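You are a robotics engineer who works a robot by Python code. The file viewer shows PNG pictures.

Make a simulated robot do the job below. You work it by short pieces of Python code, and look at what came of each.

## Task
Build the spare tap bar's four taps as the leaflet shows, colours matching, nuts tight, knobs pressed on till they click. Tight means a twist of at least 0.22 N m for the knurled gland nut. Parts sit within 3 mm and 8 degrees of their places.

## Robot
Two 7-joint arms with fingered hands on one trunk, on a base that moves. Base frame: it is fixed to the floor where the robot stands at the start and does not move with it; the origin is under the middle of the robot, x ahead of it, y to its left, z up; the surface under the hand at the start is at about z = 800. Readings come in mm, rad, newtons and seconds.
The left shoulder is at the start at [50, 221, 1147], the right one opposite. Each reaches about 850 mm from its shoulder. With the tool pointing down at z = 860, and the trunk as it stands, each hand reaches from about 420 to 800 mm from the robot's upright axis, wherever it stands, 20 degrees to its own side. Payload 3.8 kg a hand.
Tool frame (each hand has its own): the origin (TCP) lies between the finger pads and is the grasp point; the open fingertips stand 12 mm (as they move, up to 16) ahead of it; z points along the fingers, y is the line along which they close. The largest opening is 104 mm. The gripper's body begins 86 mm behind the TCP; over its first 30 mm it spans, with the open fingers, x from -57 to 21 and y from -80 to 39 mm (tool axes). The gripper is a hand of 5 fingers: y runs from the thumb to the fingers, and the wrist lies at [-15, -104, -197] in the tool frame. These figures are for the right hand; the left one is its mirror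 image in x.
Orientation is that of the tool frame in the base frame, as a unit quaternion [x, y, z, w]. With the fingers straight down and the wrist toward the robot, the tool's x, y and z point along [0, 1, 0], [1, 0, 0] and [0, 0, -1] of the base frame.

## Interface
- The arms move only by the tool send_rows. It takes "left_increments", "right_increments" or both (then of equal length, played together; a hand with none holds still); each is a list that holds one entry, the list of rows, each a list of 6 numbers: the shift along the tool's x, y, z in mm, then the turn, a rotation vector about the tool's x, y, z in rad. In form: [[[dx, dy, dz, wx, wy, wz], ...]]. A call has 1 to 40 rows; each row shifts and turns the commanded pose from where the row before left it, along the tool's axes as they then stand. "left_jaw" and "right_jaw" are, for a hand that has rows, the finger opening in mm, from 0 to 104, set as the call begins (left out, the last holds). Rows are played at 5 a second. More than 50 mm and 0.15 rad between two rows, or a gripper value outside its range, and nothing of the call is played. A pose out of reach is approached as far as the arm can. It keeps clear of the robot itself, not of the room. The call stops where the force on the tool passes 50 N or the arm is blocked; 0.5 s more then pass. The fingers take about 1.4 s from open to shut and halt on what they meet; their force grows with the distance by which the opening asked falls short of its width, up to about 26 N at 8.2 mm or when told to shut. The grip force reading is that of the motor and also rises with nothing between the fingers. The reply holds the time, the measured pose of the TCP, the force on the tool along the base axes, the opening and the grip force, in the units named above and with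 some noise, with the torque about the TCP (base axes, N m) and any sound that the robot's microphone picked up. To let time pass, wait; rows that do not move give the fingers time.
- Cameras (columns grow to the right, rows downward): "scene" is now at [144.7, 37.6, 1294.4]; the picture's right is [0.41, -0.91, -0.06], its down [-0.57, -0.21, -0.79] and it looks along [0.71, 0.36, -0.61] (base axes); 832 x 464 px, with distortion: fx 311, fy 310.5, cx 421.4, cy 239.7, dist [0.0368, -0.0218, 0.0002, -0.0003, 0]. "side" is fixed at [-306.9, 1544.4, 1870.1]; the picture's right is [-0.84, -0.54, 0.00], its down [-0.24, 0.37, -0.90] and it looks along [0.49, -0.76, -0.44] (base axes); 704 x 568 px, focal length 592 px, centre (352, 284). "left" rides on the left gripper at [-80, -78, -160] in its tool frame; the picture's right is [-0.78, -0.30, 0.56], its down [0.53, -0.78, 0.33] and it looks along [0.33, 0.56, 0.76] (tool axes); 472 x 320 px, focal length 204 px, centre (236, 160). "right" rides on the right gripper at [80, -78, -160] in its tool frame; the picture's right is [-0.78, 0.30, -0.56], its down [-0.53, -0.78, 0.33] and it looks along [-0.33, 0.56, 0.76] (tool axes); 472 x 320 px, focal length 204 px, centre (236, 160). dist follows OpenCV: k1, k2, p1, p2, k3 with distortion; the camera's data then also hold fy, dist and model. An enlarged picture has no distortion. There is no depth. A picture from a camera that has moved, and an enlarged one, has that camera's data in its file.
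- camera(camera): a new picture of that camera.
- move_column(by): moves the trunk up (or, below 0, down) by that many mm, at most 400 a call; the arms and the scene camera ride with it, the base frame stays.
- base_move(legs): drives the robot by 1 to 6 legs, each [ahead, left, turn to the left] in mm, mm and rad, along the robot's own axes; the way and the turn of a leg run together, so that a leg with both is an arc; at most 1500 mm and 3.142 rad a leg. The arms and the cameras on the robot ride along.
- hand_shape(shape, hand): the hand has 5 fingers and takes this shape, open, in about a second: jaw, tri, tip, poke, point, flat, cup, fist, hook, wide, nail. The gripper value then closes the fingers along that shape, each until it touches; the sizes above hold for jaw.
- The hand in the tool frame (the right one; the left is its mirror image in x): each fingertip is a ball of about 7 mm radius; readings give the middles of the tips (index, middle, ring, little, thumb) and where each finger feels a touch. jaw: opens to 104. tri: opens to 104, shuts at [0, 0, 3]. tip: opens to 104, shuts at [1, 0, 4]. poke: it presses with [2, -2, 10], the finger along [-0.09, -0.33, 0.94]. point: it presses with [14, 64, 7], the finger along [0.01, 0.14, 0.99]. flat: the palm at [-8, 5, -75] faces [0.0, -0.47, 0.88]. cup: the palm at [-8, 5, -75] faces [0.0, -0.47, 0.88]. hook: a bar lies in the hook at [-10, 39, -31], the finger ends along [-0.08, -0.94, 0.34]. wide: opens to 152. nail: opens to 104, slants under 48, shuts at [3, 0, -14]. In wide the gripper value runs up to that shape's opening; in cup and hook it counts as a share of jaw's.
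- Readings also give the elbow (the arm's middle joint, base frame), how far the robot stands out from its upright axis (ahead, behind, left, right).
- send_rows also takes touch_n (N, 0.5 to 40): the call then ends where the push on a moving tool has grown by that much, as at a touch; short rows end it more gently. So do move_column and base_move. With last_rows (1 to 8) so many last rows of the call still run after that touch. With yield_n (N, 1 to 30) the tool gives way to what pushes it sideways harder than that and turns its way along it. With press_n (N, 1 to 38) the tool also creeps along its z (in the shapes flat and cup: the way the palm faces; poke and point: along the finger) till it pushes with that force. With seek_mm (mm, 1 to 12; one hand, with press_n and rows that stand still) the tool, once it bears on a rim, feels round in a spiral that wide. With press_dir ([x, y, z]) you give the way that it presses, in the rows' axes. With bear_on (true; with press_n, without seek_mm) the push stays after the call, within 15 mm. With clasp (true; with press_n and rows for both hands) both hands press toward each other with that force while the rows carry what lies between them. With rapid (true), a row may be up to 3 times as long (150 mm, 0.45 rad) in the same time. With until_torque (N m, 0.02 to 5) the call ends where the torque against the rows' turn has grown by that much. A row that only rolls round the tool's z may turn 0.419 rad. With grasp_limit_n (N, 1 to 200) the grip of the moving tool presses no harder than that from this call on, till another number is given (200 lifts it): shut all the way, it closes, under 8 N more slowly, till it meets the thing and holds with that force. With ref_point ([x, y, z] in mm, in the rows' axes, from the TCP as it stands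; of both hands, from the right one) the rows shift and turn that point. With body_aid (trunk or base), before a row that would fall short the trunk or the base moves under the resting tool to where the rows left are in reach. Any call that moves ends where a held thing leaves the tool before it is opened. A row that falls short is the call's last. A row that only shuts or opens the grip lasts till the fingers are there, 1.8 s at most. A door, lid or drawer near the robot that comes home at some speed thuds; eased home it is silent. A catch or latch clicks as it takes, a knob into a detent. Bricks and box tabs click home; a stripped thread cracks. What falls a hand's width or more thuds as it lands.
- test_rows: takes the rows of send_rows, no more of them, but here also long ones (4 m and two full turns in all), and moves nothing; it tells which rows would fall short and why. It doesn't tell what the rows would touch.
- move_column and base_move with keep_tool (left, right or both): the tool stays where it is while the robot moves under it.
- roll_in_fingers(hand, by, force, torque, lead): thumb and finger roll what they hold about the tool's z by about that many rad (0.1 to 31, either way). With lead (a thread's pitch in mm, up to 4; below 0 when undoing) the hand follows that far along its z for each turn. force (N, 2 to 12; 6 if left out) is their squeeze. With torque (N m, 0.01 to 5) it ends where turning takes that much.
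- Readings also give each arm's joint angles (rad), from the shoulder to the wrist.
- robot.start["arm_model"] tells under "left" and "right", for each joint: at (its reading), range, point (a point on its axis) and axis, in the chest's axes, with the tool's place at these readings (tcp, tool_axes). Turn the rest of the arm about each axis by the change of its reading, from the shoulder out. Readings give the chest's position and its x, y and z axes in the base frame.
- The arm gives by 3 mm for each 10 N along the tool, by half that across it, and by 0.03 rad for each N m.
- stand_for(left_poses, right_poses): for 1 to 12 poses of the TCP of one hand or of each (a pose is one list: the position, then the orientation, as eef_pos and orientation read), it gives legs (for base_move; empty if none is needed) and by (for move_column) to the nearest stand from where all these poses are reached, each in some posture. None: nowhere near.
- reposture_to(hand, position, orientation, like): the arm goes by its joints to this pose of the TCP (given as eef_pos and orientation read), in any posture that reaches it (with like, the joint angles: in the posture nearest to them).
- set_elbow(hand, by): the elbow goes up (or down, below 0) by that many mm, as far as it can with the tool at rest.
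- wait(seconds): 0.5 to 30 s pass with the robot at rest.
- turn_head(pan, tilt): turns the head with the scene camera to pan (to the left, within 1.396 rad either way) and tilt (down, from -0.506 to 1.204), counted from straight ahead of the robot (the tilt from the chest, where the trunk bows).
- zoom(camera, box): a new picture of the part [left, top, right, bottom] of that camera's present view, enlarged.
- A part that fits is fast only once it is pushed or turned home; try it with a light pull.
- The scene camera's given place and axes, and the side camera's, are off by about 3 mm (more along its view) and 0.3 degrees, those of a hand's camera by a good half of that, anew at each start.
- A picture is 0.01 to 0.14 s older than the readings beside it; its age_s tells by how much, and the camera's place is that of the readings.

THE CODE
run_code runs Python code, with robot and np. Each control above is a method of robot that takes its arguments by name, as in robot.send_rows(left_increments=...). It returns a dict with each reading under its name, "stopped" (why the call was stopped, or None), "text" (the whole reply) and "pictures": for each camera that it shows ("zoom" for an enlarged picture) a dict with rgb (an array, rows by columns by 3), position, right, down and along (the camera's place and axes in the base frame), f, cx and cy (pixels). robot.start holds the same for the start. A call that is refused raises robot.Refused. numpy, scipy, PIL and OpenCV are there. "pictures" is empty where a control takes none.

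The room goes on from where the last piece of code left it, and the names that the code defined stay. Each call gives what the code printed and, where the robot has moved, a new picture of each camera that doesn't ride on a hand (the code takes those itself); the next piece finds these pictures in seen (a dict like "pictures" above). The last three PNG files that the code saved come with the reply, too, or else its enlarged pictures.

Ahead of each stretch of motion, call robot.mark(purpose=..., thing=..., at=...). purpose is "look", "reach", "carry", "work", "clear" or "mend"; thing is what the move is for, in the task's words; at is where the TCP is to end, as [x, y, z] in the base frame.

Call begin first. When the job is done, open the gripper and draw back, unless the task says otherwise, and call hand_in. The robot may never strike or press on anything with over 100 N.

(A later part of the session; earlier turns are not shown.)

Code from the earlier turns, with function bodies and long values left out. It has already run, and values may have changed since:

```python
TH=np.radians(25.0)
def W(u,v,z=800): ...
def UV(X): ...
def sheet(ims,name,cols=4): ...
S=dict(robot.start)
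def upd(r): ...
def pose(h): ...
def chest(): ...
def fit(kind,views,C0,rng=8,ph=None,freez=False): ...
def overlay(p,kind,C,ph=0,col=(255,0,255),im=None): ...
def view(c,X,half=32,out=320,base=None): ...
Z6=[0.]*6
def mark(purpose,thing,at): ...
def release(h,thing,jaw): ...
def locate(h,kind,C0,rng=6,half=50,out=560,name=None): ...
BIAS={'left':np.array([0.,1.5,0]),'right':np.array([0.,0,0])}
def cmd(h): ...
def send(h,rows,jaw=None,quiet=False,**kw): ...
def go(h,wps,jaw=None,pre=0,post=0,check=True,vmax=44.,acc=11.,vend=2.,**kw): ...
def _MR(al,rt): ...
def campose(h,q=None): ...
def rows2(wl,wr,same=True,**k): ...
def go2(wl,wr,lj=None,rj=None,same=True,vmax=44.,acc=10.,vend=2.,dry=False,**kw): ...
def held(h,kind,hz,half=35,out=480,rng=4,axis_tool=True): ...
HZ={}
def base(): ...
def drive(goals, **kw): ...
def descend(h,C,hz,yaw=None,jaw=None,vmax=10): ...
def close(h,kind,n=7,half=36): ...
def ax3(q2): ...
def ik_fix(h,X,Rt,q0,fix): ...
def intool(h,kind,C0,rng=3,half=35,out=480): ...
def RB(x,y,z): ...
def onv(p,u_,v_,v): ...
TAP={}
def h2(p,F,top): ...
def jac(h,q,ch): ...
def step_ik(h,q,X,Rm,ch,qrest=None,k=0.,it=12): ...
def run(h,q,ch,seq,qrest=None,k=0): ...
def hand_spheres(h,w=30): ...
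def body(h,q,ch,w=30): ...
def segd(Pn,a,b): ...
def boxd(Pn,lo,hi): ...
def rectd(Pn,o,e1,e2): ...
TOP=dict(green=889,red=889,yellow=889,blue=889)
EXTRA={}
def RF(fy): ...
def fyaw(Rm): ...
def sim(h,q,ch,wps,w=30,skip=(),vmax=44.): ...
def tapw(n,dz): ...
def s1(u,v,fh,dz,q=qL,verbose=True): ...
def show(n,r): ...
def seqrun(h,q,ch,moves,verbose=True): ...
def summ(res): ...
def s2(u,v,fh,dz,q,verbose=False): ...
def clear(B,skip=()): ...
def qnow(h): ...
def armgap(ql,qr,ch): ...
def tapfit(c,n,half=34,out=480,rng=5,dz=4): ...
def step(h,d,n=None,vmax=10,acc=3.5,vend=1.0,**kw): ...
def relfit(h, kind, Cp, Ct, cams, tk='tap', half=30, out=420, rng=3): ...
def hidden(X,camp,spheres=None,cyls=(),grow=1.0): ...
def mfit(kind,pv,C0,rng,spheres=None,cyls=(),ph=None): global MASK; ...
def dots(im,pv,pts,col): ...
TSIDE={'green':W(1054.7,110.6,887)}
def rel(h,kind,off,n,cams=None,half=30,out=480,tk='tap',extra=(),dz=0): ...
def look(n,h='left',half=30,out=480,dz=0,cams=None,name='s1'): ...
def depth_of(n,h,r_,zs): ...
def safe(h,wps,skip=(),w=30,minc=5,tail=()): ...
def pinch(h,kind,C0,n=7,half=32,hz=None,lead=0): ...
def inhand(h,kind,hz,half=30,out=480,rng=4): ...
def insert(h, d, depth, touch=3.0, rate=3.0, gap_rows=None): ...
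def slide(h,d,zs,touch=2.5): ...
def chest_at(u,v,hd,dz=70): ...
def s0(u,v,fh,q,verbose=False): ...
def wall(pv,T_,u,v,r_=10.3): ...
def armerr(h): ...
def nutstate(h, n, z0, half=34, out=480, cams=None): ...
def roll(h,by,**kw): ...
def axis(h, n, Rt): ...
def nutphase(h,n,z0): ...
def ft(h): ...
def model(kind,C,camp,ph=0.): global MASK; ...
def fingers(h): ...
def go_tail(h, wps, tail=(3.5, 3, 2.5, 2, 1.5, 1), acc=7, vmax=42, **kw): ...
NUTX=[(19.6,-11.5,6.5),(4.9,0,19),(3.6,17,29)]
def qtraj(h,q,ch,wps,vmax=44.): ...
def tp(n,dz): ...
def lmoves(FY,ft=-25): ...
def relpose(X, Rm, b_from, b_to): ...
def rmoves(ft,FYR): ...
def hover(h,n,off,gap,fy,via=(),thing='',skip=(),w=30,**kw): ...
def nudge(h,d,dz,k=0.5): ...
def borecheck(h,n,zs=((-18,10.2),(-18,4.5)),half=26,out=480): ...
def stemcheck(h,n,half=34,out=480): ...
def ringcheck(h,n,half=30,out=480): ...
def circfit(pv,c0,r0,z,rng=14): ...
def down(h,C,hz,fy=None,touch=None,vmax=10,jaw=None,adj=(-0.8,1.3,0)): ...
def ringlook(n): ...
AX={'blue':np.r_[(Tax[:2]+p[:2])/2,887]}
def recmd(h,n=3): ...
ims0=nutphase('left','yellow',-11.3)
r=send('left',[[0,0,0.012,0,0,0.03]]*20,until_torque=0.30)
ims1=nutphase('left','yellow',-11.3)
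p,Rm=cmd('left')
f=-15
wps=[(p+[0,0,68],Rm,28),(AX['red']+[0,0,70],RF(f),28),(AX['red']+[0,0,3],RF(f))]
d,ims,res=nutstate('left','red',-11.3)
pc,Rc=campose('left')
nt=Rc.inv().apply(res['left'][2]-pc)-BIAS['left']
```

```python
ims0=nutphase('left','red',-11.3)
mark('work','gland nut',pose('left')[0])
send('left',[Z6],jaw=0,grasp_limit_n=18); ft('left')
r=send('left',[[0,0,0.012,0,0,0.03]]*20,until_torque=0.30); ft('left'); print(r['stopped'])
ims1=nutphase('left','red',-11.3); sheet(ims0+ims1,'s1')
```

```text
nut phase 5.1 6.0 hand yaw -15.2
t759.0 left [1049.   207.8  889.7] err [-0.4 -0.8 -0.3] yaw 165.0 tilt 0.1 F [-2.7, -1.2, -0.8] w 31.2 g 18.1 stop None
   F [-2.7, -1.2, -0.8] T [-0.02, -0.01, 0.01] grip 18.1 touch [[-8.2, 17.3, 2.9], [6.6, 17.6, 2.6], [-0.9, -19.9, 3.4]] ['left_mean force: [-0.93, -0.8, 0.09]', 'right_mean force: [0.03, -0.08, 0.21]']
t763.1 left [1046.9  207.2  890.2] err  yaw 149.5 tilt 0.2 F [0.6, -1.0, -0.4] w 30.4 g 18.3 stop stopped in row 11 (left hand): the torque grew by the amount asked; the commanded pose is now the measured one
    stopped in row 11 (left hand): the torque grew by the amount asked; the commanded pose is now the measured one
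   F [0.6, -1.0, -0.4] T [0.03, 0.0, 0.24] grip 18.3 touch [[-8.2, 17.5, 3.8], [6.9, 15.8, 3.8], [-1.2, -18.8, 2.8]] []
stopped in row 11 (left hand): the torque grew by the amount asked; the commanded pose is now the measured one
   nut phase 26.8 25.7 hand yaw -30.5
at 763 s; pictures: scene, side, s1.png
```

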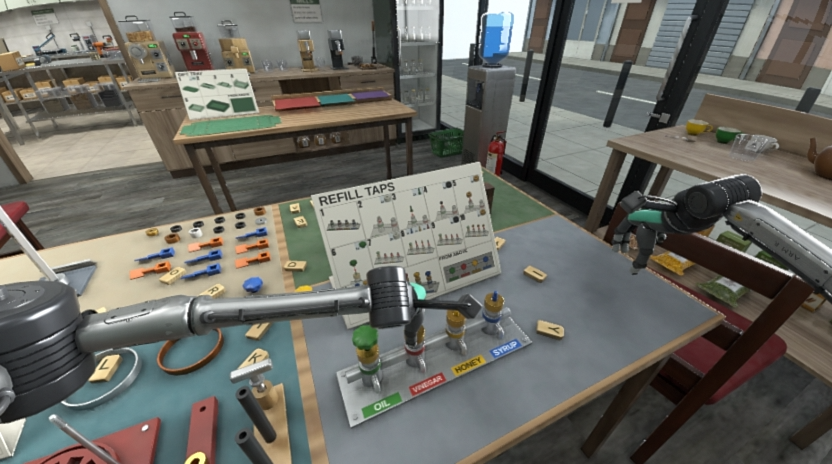

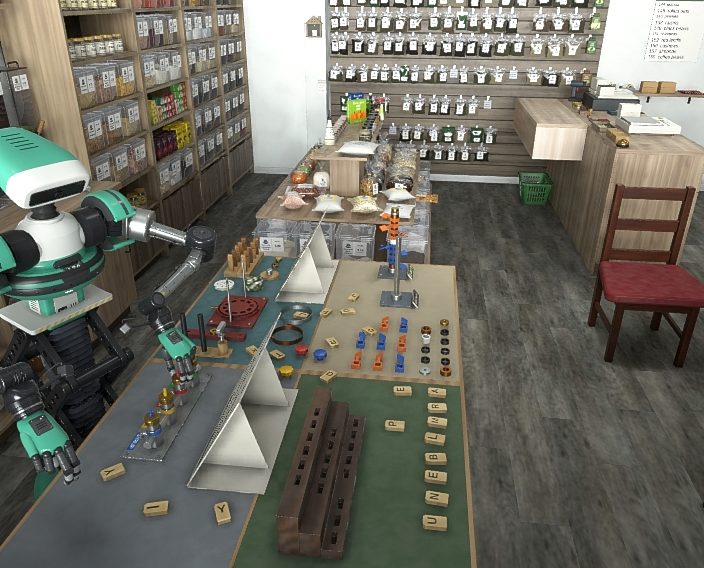

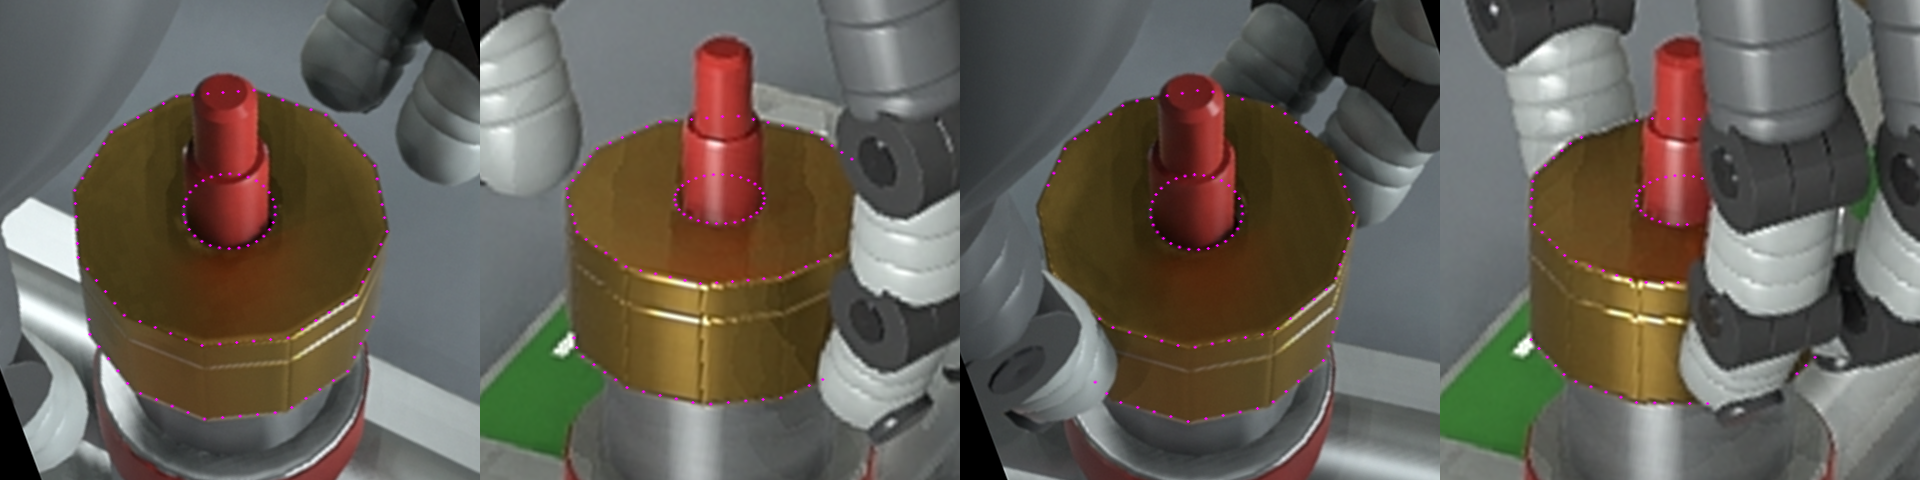

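```python
r=send('left',[[0,0,0,0,0,0.025]]*3+[Z6]*2); ft('left')
ims1=nutphase('left','red',-11.3); sheet(ims1,'s1')
```

```text
t764.2 left [1046.6  206.9  890.3] err  yaw 145.2 tilt 0.3 F [-0.9, -0.4, -1.9] w 30.4 g 18.0 stop None
   F [-0.9, -0.4, -1.9] T [-0.01, 0.0, 0.29] grip 18.0 touch [[-7.8, 19.1, 4.4], [7.2, 15.7, 3.8], [-0.5, -19.3, 1.8]] ['left_mean force: [-1.5, -0.54, 0.04]', 'right_mean force: [0.07, -0.44, 0.14]']
   nut phase 24.4 24.0 hand yaw -34.8
at 764 s; pictures: scene, side, s1.png
```

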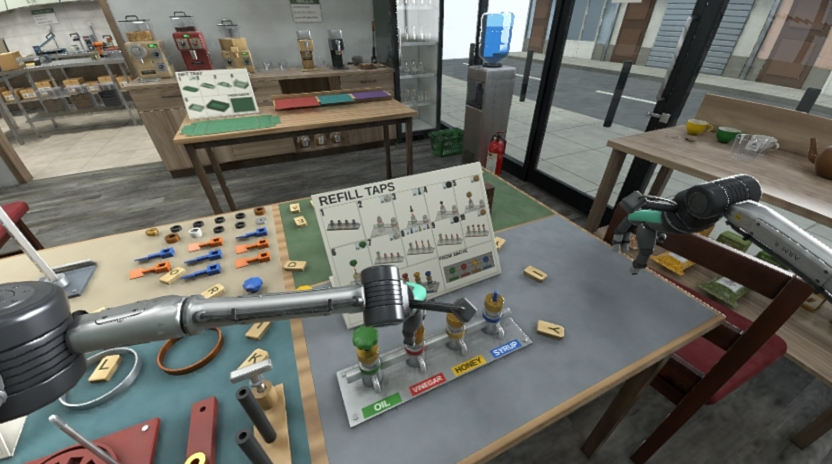

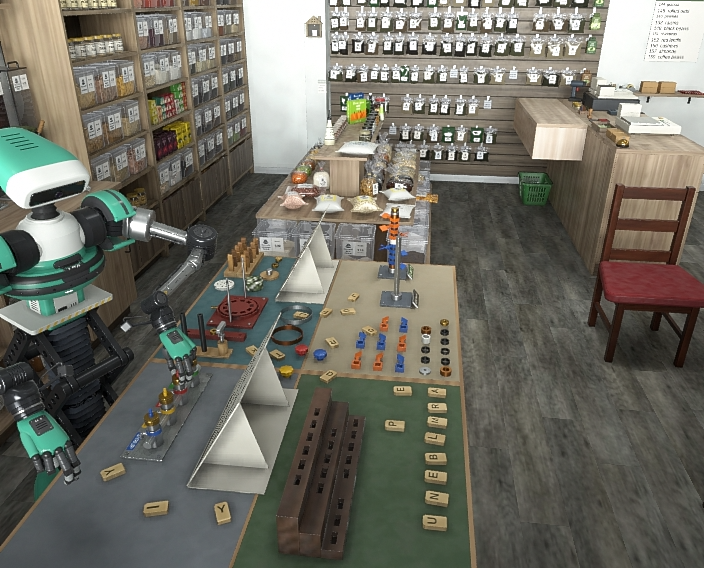

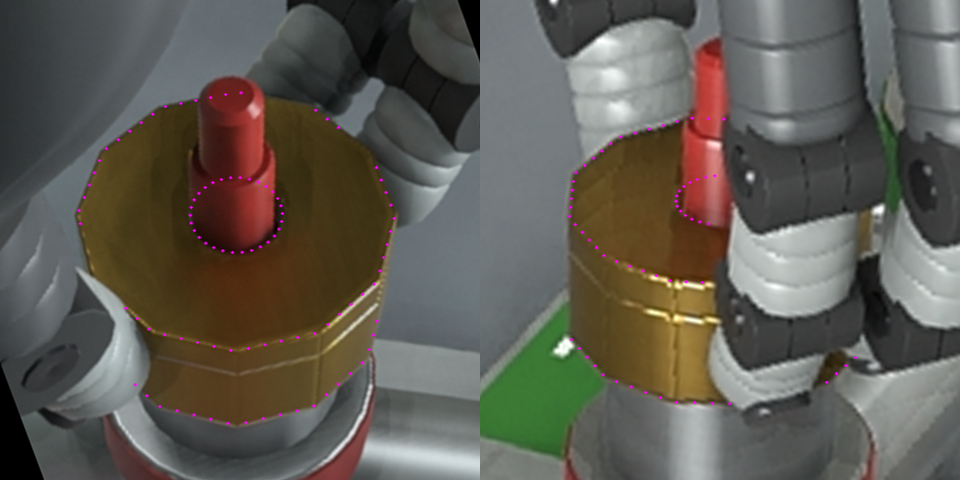

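```python
release('left','gland nut',56)
ims=[]; KN={}
for nm,uv in(('rk',(760,-98)),('bk',(694,-79)),('yk',(786,29))):
    C0=W(*uv,800)+W(3,-5,0); pv=view('side',C0+[0,0,13],36,440); Ck,phk,s_=fit('knob',[pv],C0,7); print(nm,UV(Ck),round(np.degrees(phk-TH)%45,1),round(s_,2)); ims.append(overlay(pv,'knob',Ck,phk)); KN[nm]=(Ck-W(2.8,-4.5,0),np.degrees(phk-TH)%45)
pv=view('side',TSIDE['green']+[0,0,32],36,440); Ck,phk,s_=fit('knob',[pv],TSIDE['green']+[0,0,18.5],3); print('green',UV(Ck-TSIDE['green']),round(np.degrees(phk-TH)%45,1),s_); ims.append(overlay(pv,'knob',Ck,phk))
sheet(ims,'s1')
X,Tn=model('knob',np.zeros(3),np.array([0,0,1000.]),0.); a=np.degrees(np.arctan2(X[:,1],X[:,0]))%45; rr=np.hypot(X[:,0],X[:,1]); print(sorted(set(zip(np.round(a).tolist(),np.round(rr,1).tolist(),np.round(X[:,2]).tolist()))))
```

```text
rk [ 762.9 -103.4  800. ] 40.8 2.19
bk [696.7 -83.4 800. ] 3.2 2.28
yk [783.7  26.2 800. ] 12.4 2.64
green [-1.  -2.8 18.5] 9.1 0.9567088101228203
[(2.0, 21.9, 14.0), (2.0, 22.0, 24.0), (3.0, 21.9, 14.0), (6.0, 21.7, 24.0), (7.0, 21.5, 14.0), (8.0, 21.5, 14.0), (9.0, 21.3, 24.0), (12.0, 20.8, 14.0), (12.0, 20.9, 14.0), (13.0, 20.7, 24.0), (13.0, 20.8, 14.0), (17.0, 20.2, 14.0), (17.0, 20.3, 14.0), (17.0, 20.3, 24.0), (18.0, 20.2, 14.0), (21.0, 20.0, 24.0), (22.0, 20.0, 14.0), (23.0, 20.0, 14.0), (24.0, 20.0, 24.0), (27.0, 20.2, 14.0), (28.0, 20.2, 14.0), (28.0, 20.3, 14.0), (28.0, 20.3, 24.0), (32.0, 20.7, 24.0), (32.0, 20.8, 14.0), (33.0, 20.8, 14.0), (33.0, 20.9, 14.0), (36.0, 21.3, 24.0), (37.0, 21.5, 14.0), (38.0, 21.5, 14.0), (39.0, 21.7, 24.0), (42.0, 21.9, 14.0), (43.0, 21.9, 14.0), (43.0, 22.0, 24.0)]
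at 766 s; pictures: scene, side, s1.png
```

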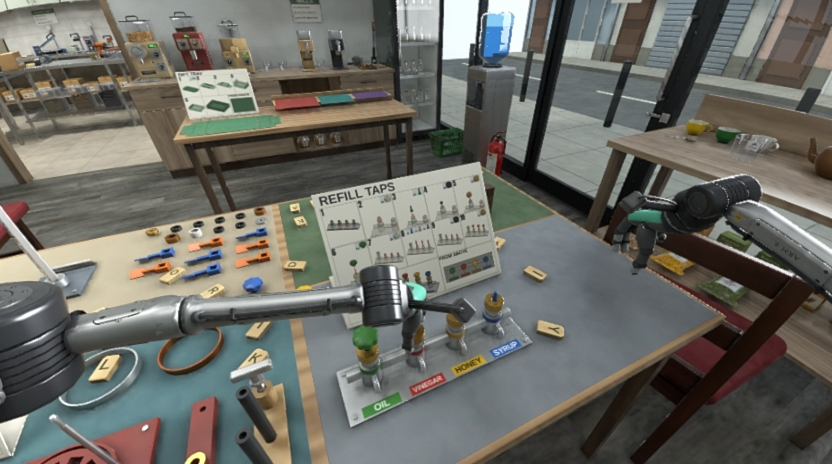

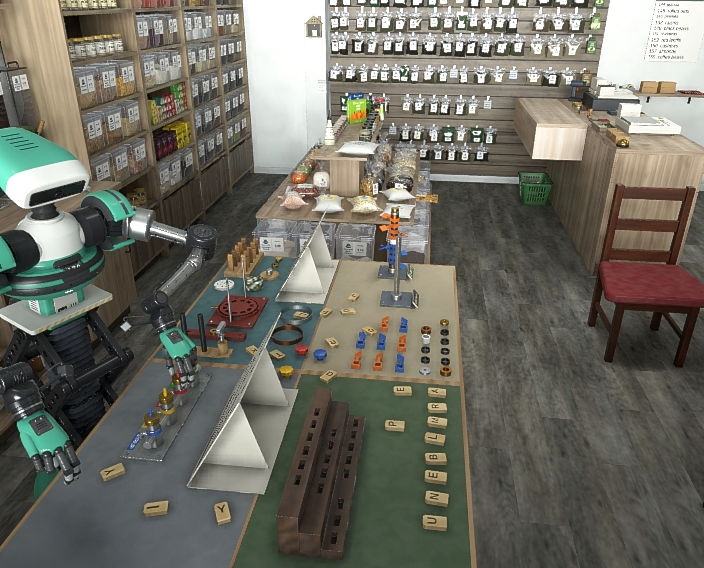

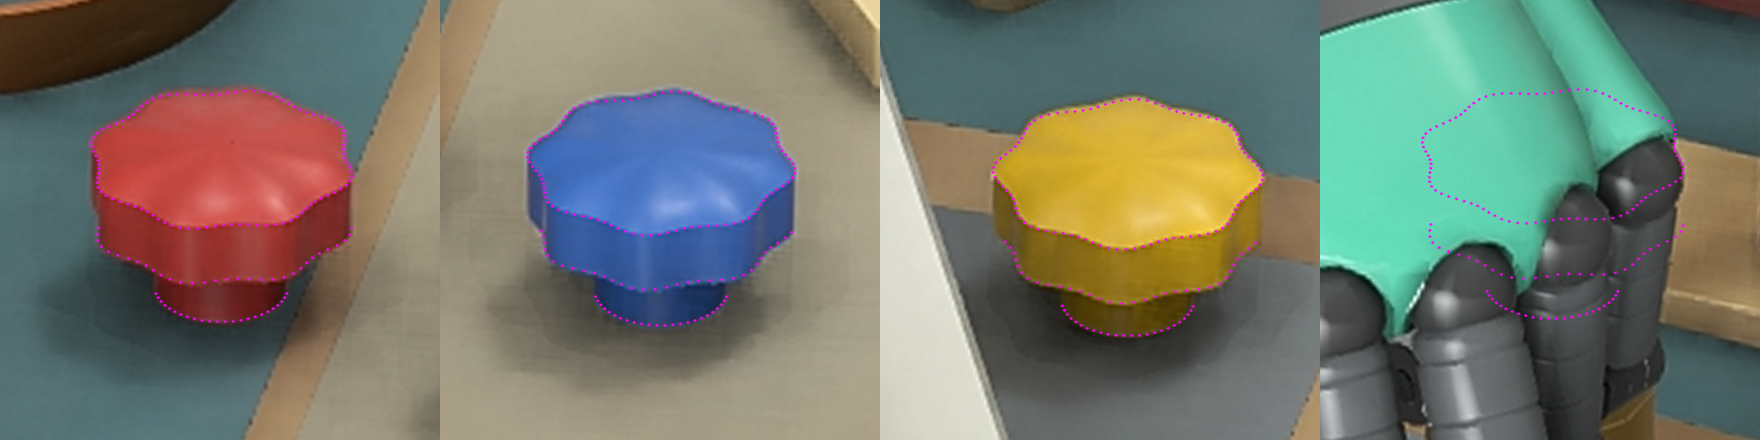

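```python
for nm in KN: EXTRA[nm]=(*UV(KN[nm][0])[:2],826,22)
b=base(); bu=UV([b[0],b[1],0]); bh=np.degrees(b[2]-TH); print(bu,bh, chest()[0], chest_at(bu[0],bu[1],bh)[0])
def kmoves(order,FK,last='red'):
    mv=[]; zc=1000
    for nm,tap in order:
        Ck=KN[nm][0]; f=FK[nm]
        mv.append((nm,[(tp(last,zc-887),RF(-22),50),(W(960,10,zc+5),RF((f-22)/2),110),(Ck+W(10,-10,165),RF(f),70),(Ck+[0,0,23],RF(f))],(last,nm)+tuple(o[0] for o in order[:order.index((nm,tap))])))
        mv.append((nm+'>'+tap+'k',[(Ck+W(10,-10,165),RF(f),70),(W(960,10,zc+15),RF((f-22)/2),110),(tp(tap,zc-880),RF(-22),50),(tp(tap,40),RF(-22))],(tap,nm)+tuple(o[0] for o in order[:order.index((nm,tap))])))
        last=tap
    return mv
order=[('rk','red'),('yk','yellow'),('bk','blue')]
for dz in(70,45,25):
    ch=chest() if dz==70 else chest_at(bu[0],bu[1],bh,dz)
    for FK in(dict(rk=-26.7,yk=-10,bk=-19.3),dict(rk=18.3,yk=-55,bk=25.7)):
        print(dz,FK); q,res=seqrun('left',qnow('left'),ch,kmoves(order,FK))
```

```text
[1503.5   13.3    0. ] -204.67956455302618 [1366.4  649.1 1219. ] [1360.1  648.1 1222.3]
70 {'rk': -26.7, 'yk': -10, 'bk': -19.3}
   rk err 0.0 mg 0.42 j 4 q2 1.24 (8, 'bk', 1) [1127.0, -289.0, 1136.0]
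   rk>redk err 0.0 mg 0.42 j 4 q2 1.24 (16, 'bk', 0) [1097.0, -168.0, 1158.0]
   yk err 0.0 mg 0.43 j 4 q2 1.08 (19, 'leaf1', 23) [1107.0, -215.0, 1129.0]
   yk>yellowk err 0.0 mg 0.46 j 4 q2 1.08 (28, 'leaf1', 23) [1112.0, -80.0, 1160.0]
   bk err 18.3 mg 0.22 j 4 q2 1.16 (51, 'green', 5) [1107.0, -166.0, 1120.0]
   bk>bluek err 0.0 mg 0.25 j 2 q2 1.17 (56, 'yellow', 5) [1160.0, 11.0, 1172.0]
70 {'rk': 18.3, 'yk': -55, 'bk': 25.7}
   rk err 0.0 mg 0.44 j 4 q2 1.11 (17, 'bk', 0) [1116.0, -259.0, 1133.0]
   rk>redk err 0.0 mg 0.44 j 4 q2 1.11 (24, 'bk', 0) [1098.0, -169.0, 1154.0]
   yk err 0.0 mg 0.43 j 4 q2 1.17 (19, 'leaf1', 4) [1109.0, -205.0, 1118.0]
   yk>yellowk err 0.0 mg 0.47 j 4 q2 1.16 (19, 'leaf1', 4) [1111.0, -79.0, 1168.0]
   bk err 20.4 mg 0.0 j 4 q2 1.03 (50, 'leaf1', 23) [1119.0, -92.0, 1120.0]
   bk>bluek err 1673.7 mg 0.0 j 2 q2 0.0 (221, 'leaf1', 15) [1396.0, -27.0, 1470.0]
45 {'rk': -26.7, 'yk': -10, 'bk': -19.3}
   rk err 0.0 mg 0.38 j 4 q2 1.26 (8, 'bk', 1) [1122.0, -307.0, 1123.0]
   rk>redk err 0.0 mg 0.38 j 4 q2 1.27 (16, 'bk', 0) [1084.0, -168.0, 1141.0]
   yk err 0.0 mg 0.39 j 4 q2 1.1 (19, 'leaf1', 23) [1097.0, -233.0, 1113.0]
   yk>yellowk err 0.0 mg 0.42 j 4 q2 1.1 (28, 'leaf1', 23) [1098.0, -80.0, 1144.0]
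   bk err 0.0 mg 0.41 j 4 q2 1.19 (51, 'green', 5) [1094.0, -209.0, 1109.0]
   bk>bluek err 0.0 mg 0.27 j 2 q2 1.2 (56, 'yellow', 5) [1143.0, 8.0, 1153.0]
45 {'rk': 18.3, 'yk': -55, 'bk': 25.7}
   rk err 0.0 mg 0.4 j 4 q2 1.13 (11, 'pipe', 5) [1109.0, -277.0, 1119.0]
   rk>redk err 0.0 mg 0.4 j 4 q2 1.13 (24, 'bk', 0) [1084.0, -168.0, 1138.0]
   yk err 0.0 mg 0.38 j 4 q2 1.19 (19, 'leaf1', 4) [1099.0, -231.0, 1104.0]
   yk>yellowk err 0.0 mg 0.43 j 4 q2 1.19 (19, 'leaf1', 4) [1097.0, -79.0, 1150.0]
   bk err 0.0 mg 0.4 j 6 q2 1.06 (50, 'leaf1', 23) [1091.0, -158.0, 1113.0]
   bk>bluek err 0.0 mg 0.27 j 2 q2 1.06 (50, 'leaf1', 23) [1143.0, 8.0, 1154.0]
25 {'rk': -26.7, 'yk': -10, 'bk': -19.3}
   rk err 0.0 mg 0.36 j 4 q2 1.27 (3, 'pipe', 5) [1122.0, -317.0, 1108.0]
   rk>redk err 0.0 mg 0.37 j 4 q2 1.27 (16, 'bk', 0) [1078.0, -167.0, 1127.0]
   yk err 0.0 mg 0.38 j 4 q2 1.1 (19, 'leaf1', 23) [1094.0, -242.0, 1097.0]
   yk>yellowk err 0.0 mg 0.41 j 4 q2 1.1 (28, 'leaf1', 23) [1092.0, -79.0, 1131.0]
   bk err 0.0 mg 0.4 j 4 q2 1.2 (38, 'rod1', 33) [1091.0, -230.0, 1096.0]
   bk>bluek err 0.0 mg 0.28 j 2 q2 1.2 (43, 'rod1', 33) [1137.0, 7.0, 1139.0]
25 {'rk': 18.3, 'yk': -55, 'bk': 25.7}
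   rk err 0.0 mg 0.37 j 6 q2 1.13 (3, 'pipe', 5) [1107.0, -286.0, 1105.0]
   rk>redk err 0.0 mg 0.36 j 6 q2 1.13 (24, 'bk', 0) [1079.0, -167.0, 1124.0]
   yk err 0.0 mg 0.37 j 4 q2 1.19 (19, 'leaf1', 4) [1096.0, -243.0, 1089.0]
   yk>yellowk err 0.0 mg 0.42 j 4 q2 1.19 (19, 'leaf1', 4) [1092.0, -79.0, 1136.0]
   bk err 0.0 mg 0.35 j 6 q2 1.06 (50, 'leaf1', 23) [1084.0, -182.0, 1100.0]
   bk>bluek err 0.0 mg 0.28 j 2 q2 1.06 (50, 'leaf1', 23) [1137.0, 7.0, 1140.0]
at 766 s; pictures: none, as the robot has not moved
```

```python
p,Rm=cmd('left'); Ck=KN['rk'][0]; f=18.3
wps=[(p+[0,0,100],Rm,55),(W(960,10,1000),RF(-5),110),(Ck+W(10,0,165),RF(f),70),(Ck+[0,0,64],RF(f))]
safe('left',wps,w=56,skip=('red','rk'),tail=[(Ck+[0,0,23],RF(f))]); mark('reach','red knob',Ck+[0,0,23]); go('left',wps)
C,ph,im=locate('left','knob',Ck,rng=7); sheet([im],'s1'); print(np.degrees(ph-TH)%45)
```

```text
sim err 0.0 mg 0.43 j 4 q2 1.11 (16, 'bk', 0) [1115.0, -259.0, 1136.0]
t770.1 left [757.8 -97.6 864.7] err [-2.3  1.3  0.7] yaw -161.9 tilt 0.3 F [0.3, -0.4, -0.4] w 55.6 g 0.1 stop None
seen knob [759.2 -98.5 800. ] phase -3.4 score 2.05 vs guess [-0.8  0.5]
41.64958464036608
at 770 s; pictures: scene, side, s1.png
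```

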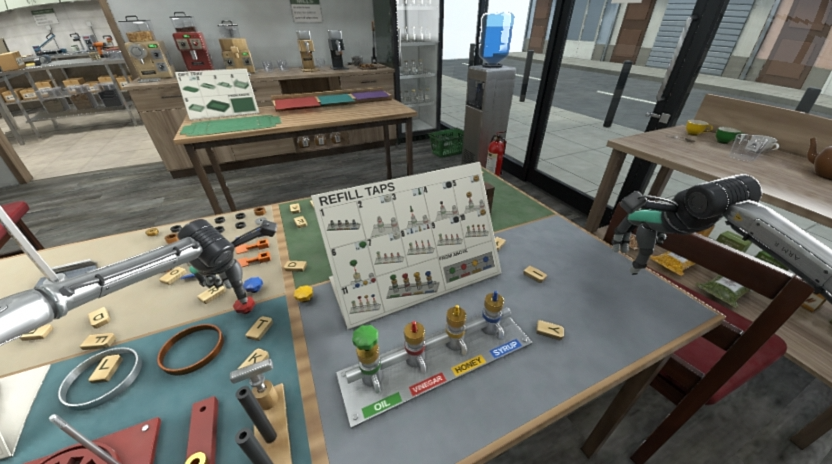

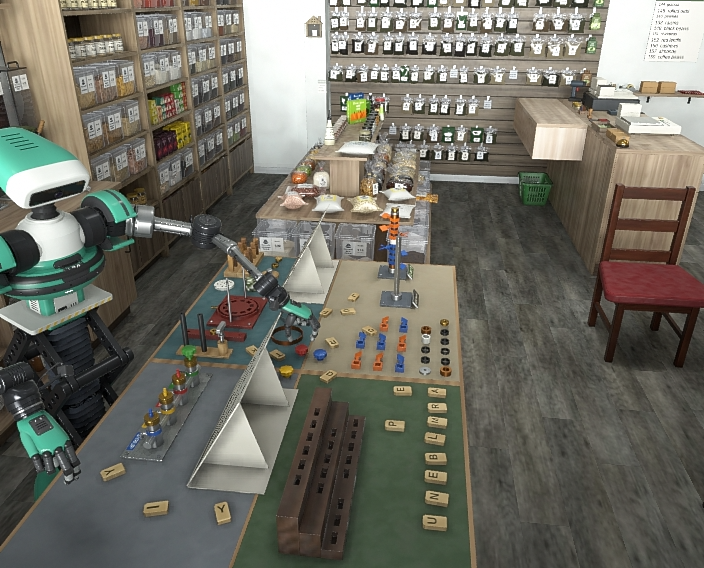

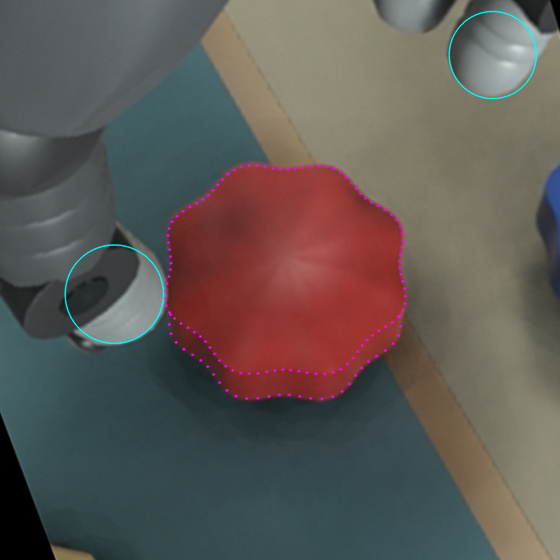

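```python
recmd('left',1)
down('left',C,23,fy=18.8,adj=(0,0.5,0))
offL,im0,im1=pinch('left','knob',C,n=12,hz=22.3,half=42)
def knobphase(h,hz):
    q=robot.camera(camera=h)['pictures'][h]; p,Rm=campose(h,q); C0=p+Rm.apply([0,1,hz])
    pv=view(h,C0+[0,0,16],36,480,base=q); C,ph,s_,pts=mfit('knob',pv,C0,3,fingers(h))
    rp=(np.degrees(ph-TH)-fyaw(Rm))%45; off=Rm.inv().apply(C-p); off[2]=hz; print('knob in hand',off,'lobe phase vs hand',round(rp,1),'table',round(np.degrees(ph-TH)%45,1),round(s_,2)); return off,rp,dots(pv['rgb'].copy(),pv,pts,(255,0,255))
offL,rp,im2=knobphase('left',HZ['left'])
sheet([im0,im2],'s1'); print(HZ)
```

```text
cmd change [ 0.1 -0.2  0. ] mrad [-0.   0.  -0.1] spread [0. 0. 0.]
t771.6 left [760.9 -96.5 822.6] err [ 0.3  1.4 -0.4] yaw -161.4 tilt 0.3 F [0.3, -0.3, -0.1] w 55.6 g 0.1 stop None
before [-1.2  2.7 22.4] score 2.02 corr [-1.1  1. ] 0.2
t773.3 left [759.1 -98.  823.8] err [-0.2 -0.9  1. ] yaw -161.4 tilt 0.3 F [-0.3, -0.8, 0.1] w 34.7 g 11.7 stop None
held knob uvz [760.1 -99.  800.2] tool [ 0.3  1.5 24. ] score 1.97 touch [[-6.8, 19.0, 3.5], [7.7, 18.8, 4.2], [-1.0, -21.3, 2.9]]
tips [-8.5, 24.4, 3.6] [-0.6, -26.2, 2.7]
knob in hand [ 0.3  1.5 24. ] lobe phase vs hand 24.0 table 42.7 1.98
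{'left': np.float64(23.989166496936377), 'right': np.float64(14.549821951832428)}
at 773 s; pictures: scene, side, s1.png
```

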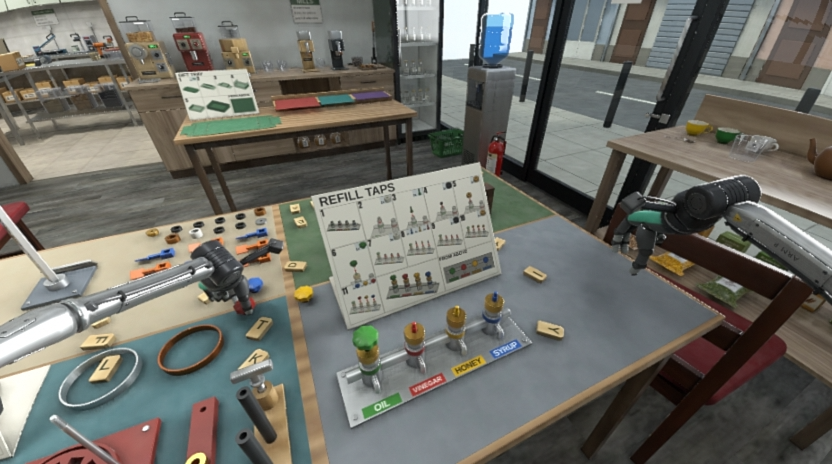

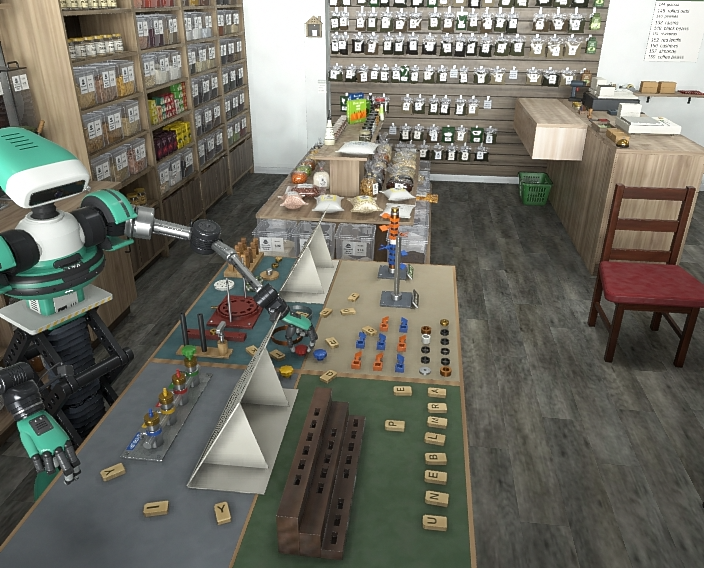

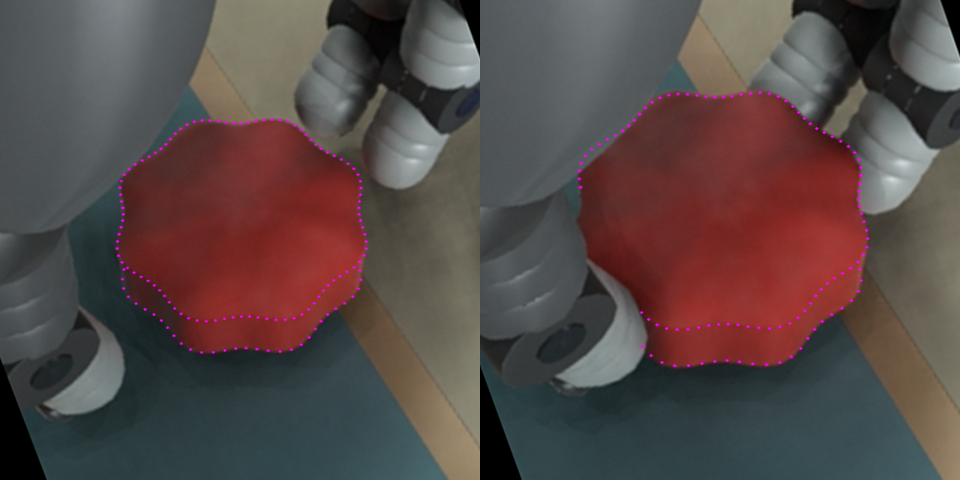

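```python
EXTRA.pop('rk'); p,Rm=cmd('left'); HZ['left']=23.3; offL=np.array([0.3,1.0,23.3]); TAP['red']=W(1048.2,209.3,887)
hover('left','red',offL,33,0.5-rp,via=[(p+W(5,0,160),Rm,80),(W(965,30,1015),RF(-10),120),(tp('red',125),RF(0.5-rp),45)],thing='red knob',w=44)
offL,rp,im2=knobphase('left',HZ['left'])
d,ims,res=rel('left','knob',offL,'red',half=45,extra=NUTX); print(d,armerr('left')); sheet(ims,'s1')
```

```text
sim err 0.0 mg 0.46 j 4 q2 1.08 (24, 'bk', 0) [1097.0, -172.0, 1165.0]
t779.0 left [1048.5  209.4  944. ] err [-0.7  0.2  0.7] yaw 156.7 tilt 0.2 F [0.0, 0.5, -0.5] w 34.7 g 11.9 stop None
knob in hand [-0.   1.4 23.3] lobe phase vs hand 23.3 table 44.9 2.09
   left tap [1049.   210.2  887. ] rel [-0.2 -1.5 32.6] tool [  1.5  -0.6 -32.5] scores 3.35 2.12
   side tap [1054.2  200.9  887. ] rel [-0.3 -1.  32.6] tool [  1.1  -0.3 -32.6] scores 0 2.12
rel uvz [-0.2 -1.5 32.4] tool [  1.4  -0.6 -32.4] miss 0.15
[  1.4  -0.6 -32.4] [ 0.3 -0.2 -0.1]
at 779 s; pictures: scene, side, s1.png
```

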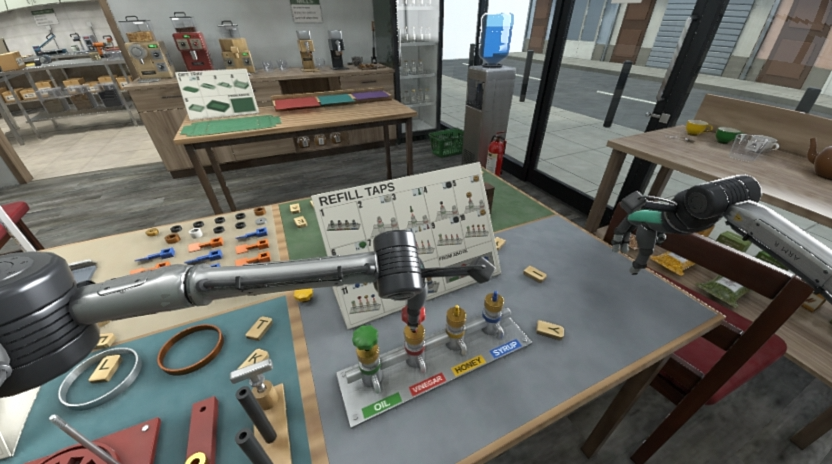

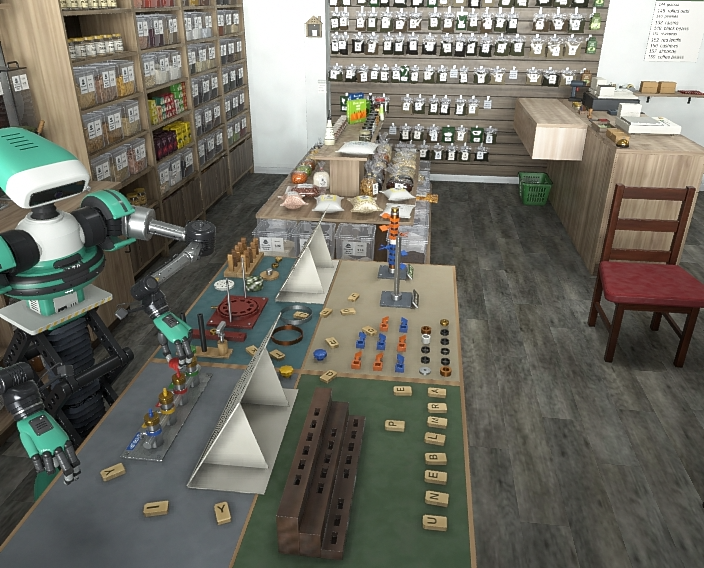

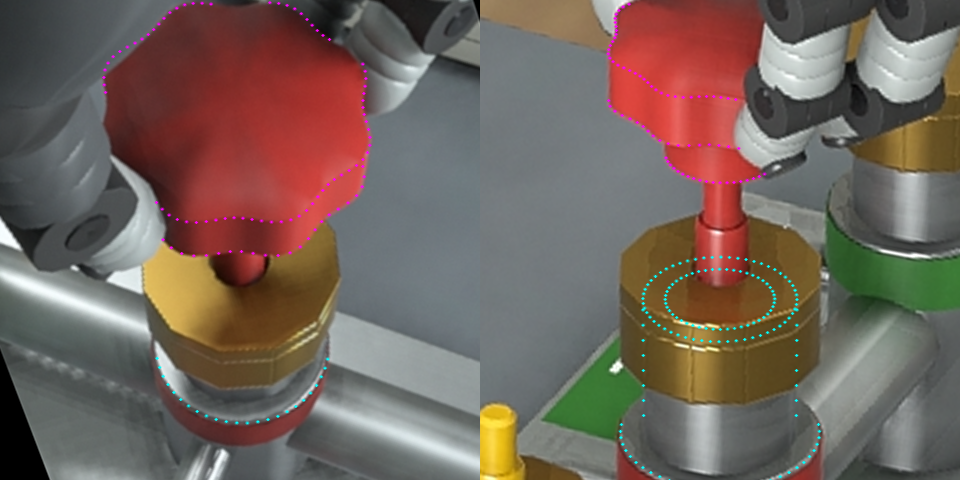

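```python
r=slide('left',np.array([0.9,-0.55,-32.4]),[0.6,0.8,1,1.2,1.5,2,2.3,2.3,1.5,0.8],touch=4)
d,ims,res=rel('left','knob',offL,'red',half=45,extra=NUTX); print(d,armerr('left')); sheet(ims,'s1')
```

```text
t781.2 [1048.9  210.4  930.7] F [0.0, 0.6, 1.6] went down 13.3 of 14.0 gap was 32.4 |  []
   left tap [1048.6  210.2  887. ] rel [-0.3 -0.4 19.4] tool [  0.5   0.  -19.4] scores 3.29 2.27
   side tap [1054.2  200.9  887. ] rel [-0.3  0.2 19.4] tool [ -0.    0.3 -19.4] scores 0 2.03
rel uvz [-0.3 -0.4 19.2] tool [  0.5   0.  -19.2] miss 0.24
[  0.5   0.  -19.2] [ 0.3 -0.1 -1.2]
at 781 s; pictures: scene, side, s1.png
```

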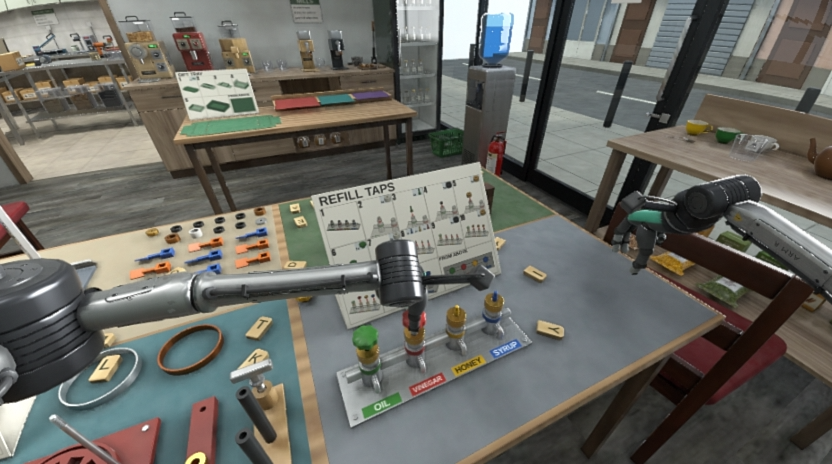

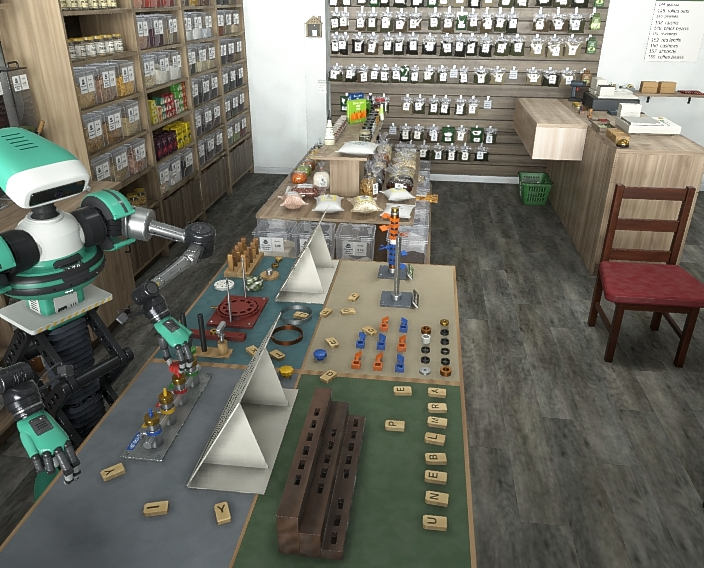

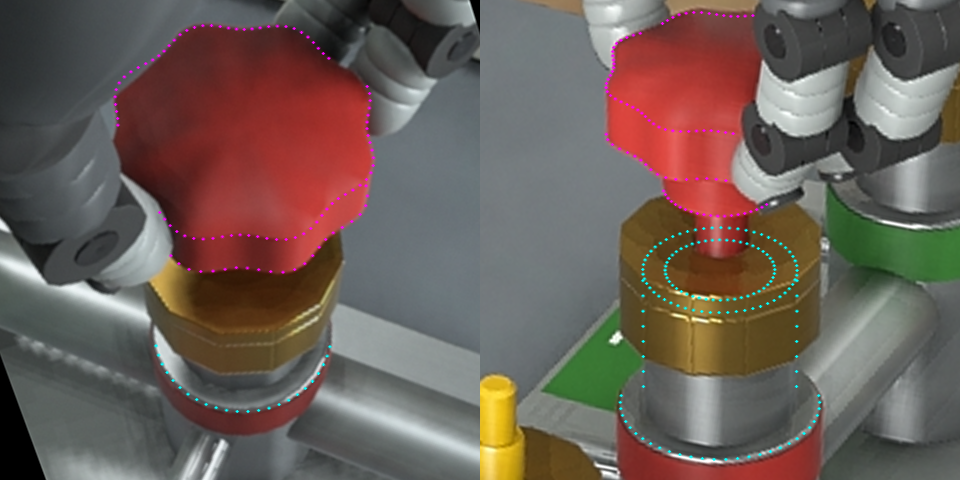

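```python
def pressknob(n):
    p=pose('left')[0]; mark('work',n+' knob',p-[0,0,1.5])
    r=send('left',[[0,0,z,0,0,0] for z in (0.3,0.5,0.8,1,1,1,1,1,1,1)],jaw=0,grasp_limit_n=22,touch_n=16)
    return r.get('heard') or [l for l in r['text'].split('\n') if 'heard' in l]
def pullknob(n):
    e=-armerr('left')[2]; tot=e+2.0; print('ease',round(e,1))
    mark('work',n+' knob',pose('left')[0]+[0,0,1.5])
    r=send('left',[[0,0,-tot*k,0,0,0] for k in (0.15,0.26,0.26,0.17,0.1,0.06)]+[Z6]*2); print([l for l in r['text'].split('\n') if 'left_mean' in l or 'heard' in l])
hd=pressknob('red'); print(hd)
if hd: pullknob('red')
d,ims,res=rel('left','knob',offL,'red',half=45,extra=NUTX); print(d,armerr('left')); sheet(ims,'s1')
```

```text
t783.4 left [1048.7  209.7  928.7] err  yaw 156.6 tilt 0.4 F [2.5, -1.7, 13.1] w 32.4 g 22.1 stop None
    heard: snap
snap
ease 7.4
t785.1 left [1048.6  209.7  930.1] err [-0.6 -0.6 -0.3] yaw 156.6 tilt 0.1 F [0.0, -3.0, -1.0] w 31.6 g 22.2 stop None
['left_mean force: [0.0, -2.07, -0.95]']
   left tap [1049.5  210.2  887. ] rel [-0.1 -0.9 18.3] tool [  0.9  -0.2 -18.3] scores 3.28 2.19
   side tap [1054.2  200.9  887. ] rel [-0.3 -0.3 18.3] tool [  0.5   0.2 -18.3] scores 0 2.07
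rel uvz [-0.2 -0.9 18.1] tool [  0.9  -0.2 -18.1] miss 0.16
[  0.9  -0.2 -18.1] [ 0.9 -0.7  1. ]
at 785 s; pictures: scene, side, s1.png
```

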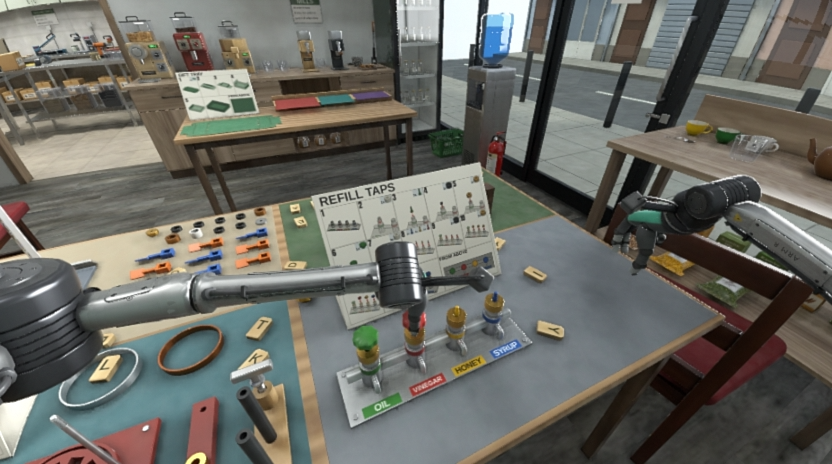

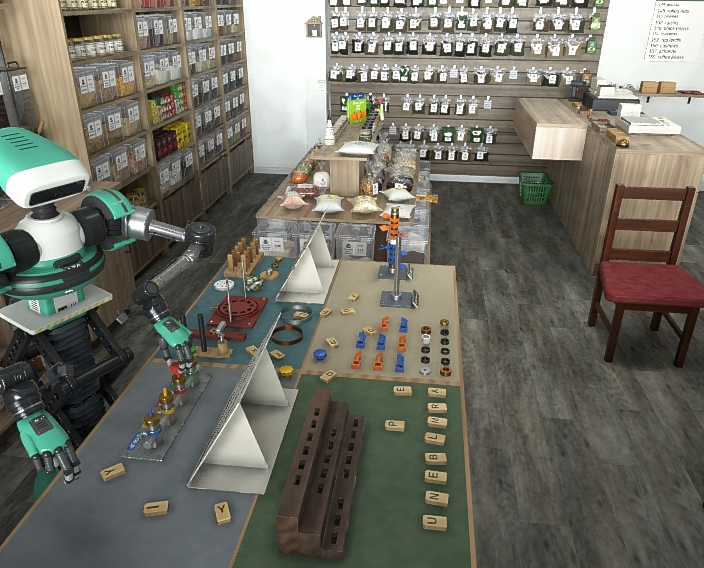

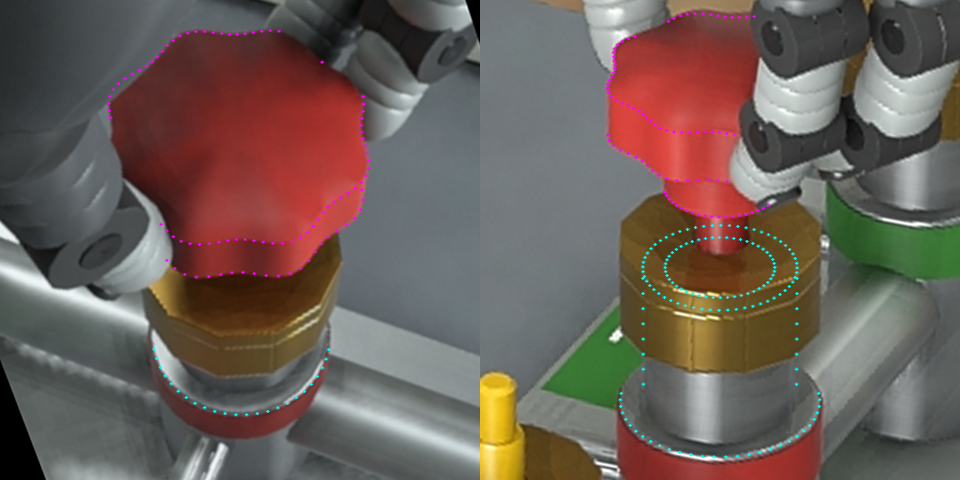

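```python
r=send('left',[[0,0,-0.8,0,0,0],[0,0,-0.6,0,0,0],Z6,Z6]); print([l for l in r['text'].split('\n') if 'left_mean' in l or 'heard' in l])
d,ims,res=rel('left','knob',offL,'red',half=45,extra=NUTX); print(d)
if S['left_force'][2]<-2 and d[2]>-19:
    release('left','red knob',56); TOP['red']=934
    p,Rm=cmd('left'); Ck=KN['yk'][0]
    for f in(-10,-14):
        wps=[(p+[0,0,65],Rm,40),(W(960,20,995),RF(-18),90),(Ck+W(15,-10,160),RF(f),70),(Ck+[0,0,64],RF(f))]
        q,r=sim('left',qnow('left'),chest(),wps,w=56,skip=('red','yk')); show(str(f),r)
        q,r=sim('left',q,chest(),[(Ck+[0,0,23],RF(f))],w=56,skip=('yk',)); show('   down',r)
sheet(ims,'s1')
```

```text
t786.0 left [1048.6  209.7  930.2] err [-0.6 -0.6 -1.6] yaw 156.6 tilt 0.1 F [0.9, -2.1, -2.2] w 31.3 g 21.8 stop None
['left_mean force: [0.25, -2.59, -2.23]']
   left tap [1049.4  210.1  887. ] rel [ 0.1 -0.8 18.5] tool [  0.7  -0.4 -18.5] scores 3.35 2.25
   side tap [1054.2  200.9  887. ] rel [-0.4 -0.1 18.5] tool [  0.3   0.3 -18.5] scores 0 2.08
rel uvz [-0.1 -0.9 18. ] tool [  0.9  -0.2 -18. ] miss 0.09
[  0.9  -0.2 -18. ]
   -10 err 0.0 mg 0.45 j 4 q2 1.06 (38, 'leaf1', 4) [1106.0, -227.0, 1147.0]
      down err 0.0 mg 0.99 j 4 q2 0.68 (19, 'leaf1', 23) [1109.0, -213.0, 1130.0]
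   -14 err 0.0 mg 0.45 j 4 q2 1.07 (35, 'leaf1', 4) [1107.0, -230.0, 1147.0]
      down err 0.0 mg 0.99 j 4 q2 0.69 (23, 'leaf1', 23) [1109.0, -217.0, 1130.0]
at 788 s; pictures: scene, side, s1.png
```

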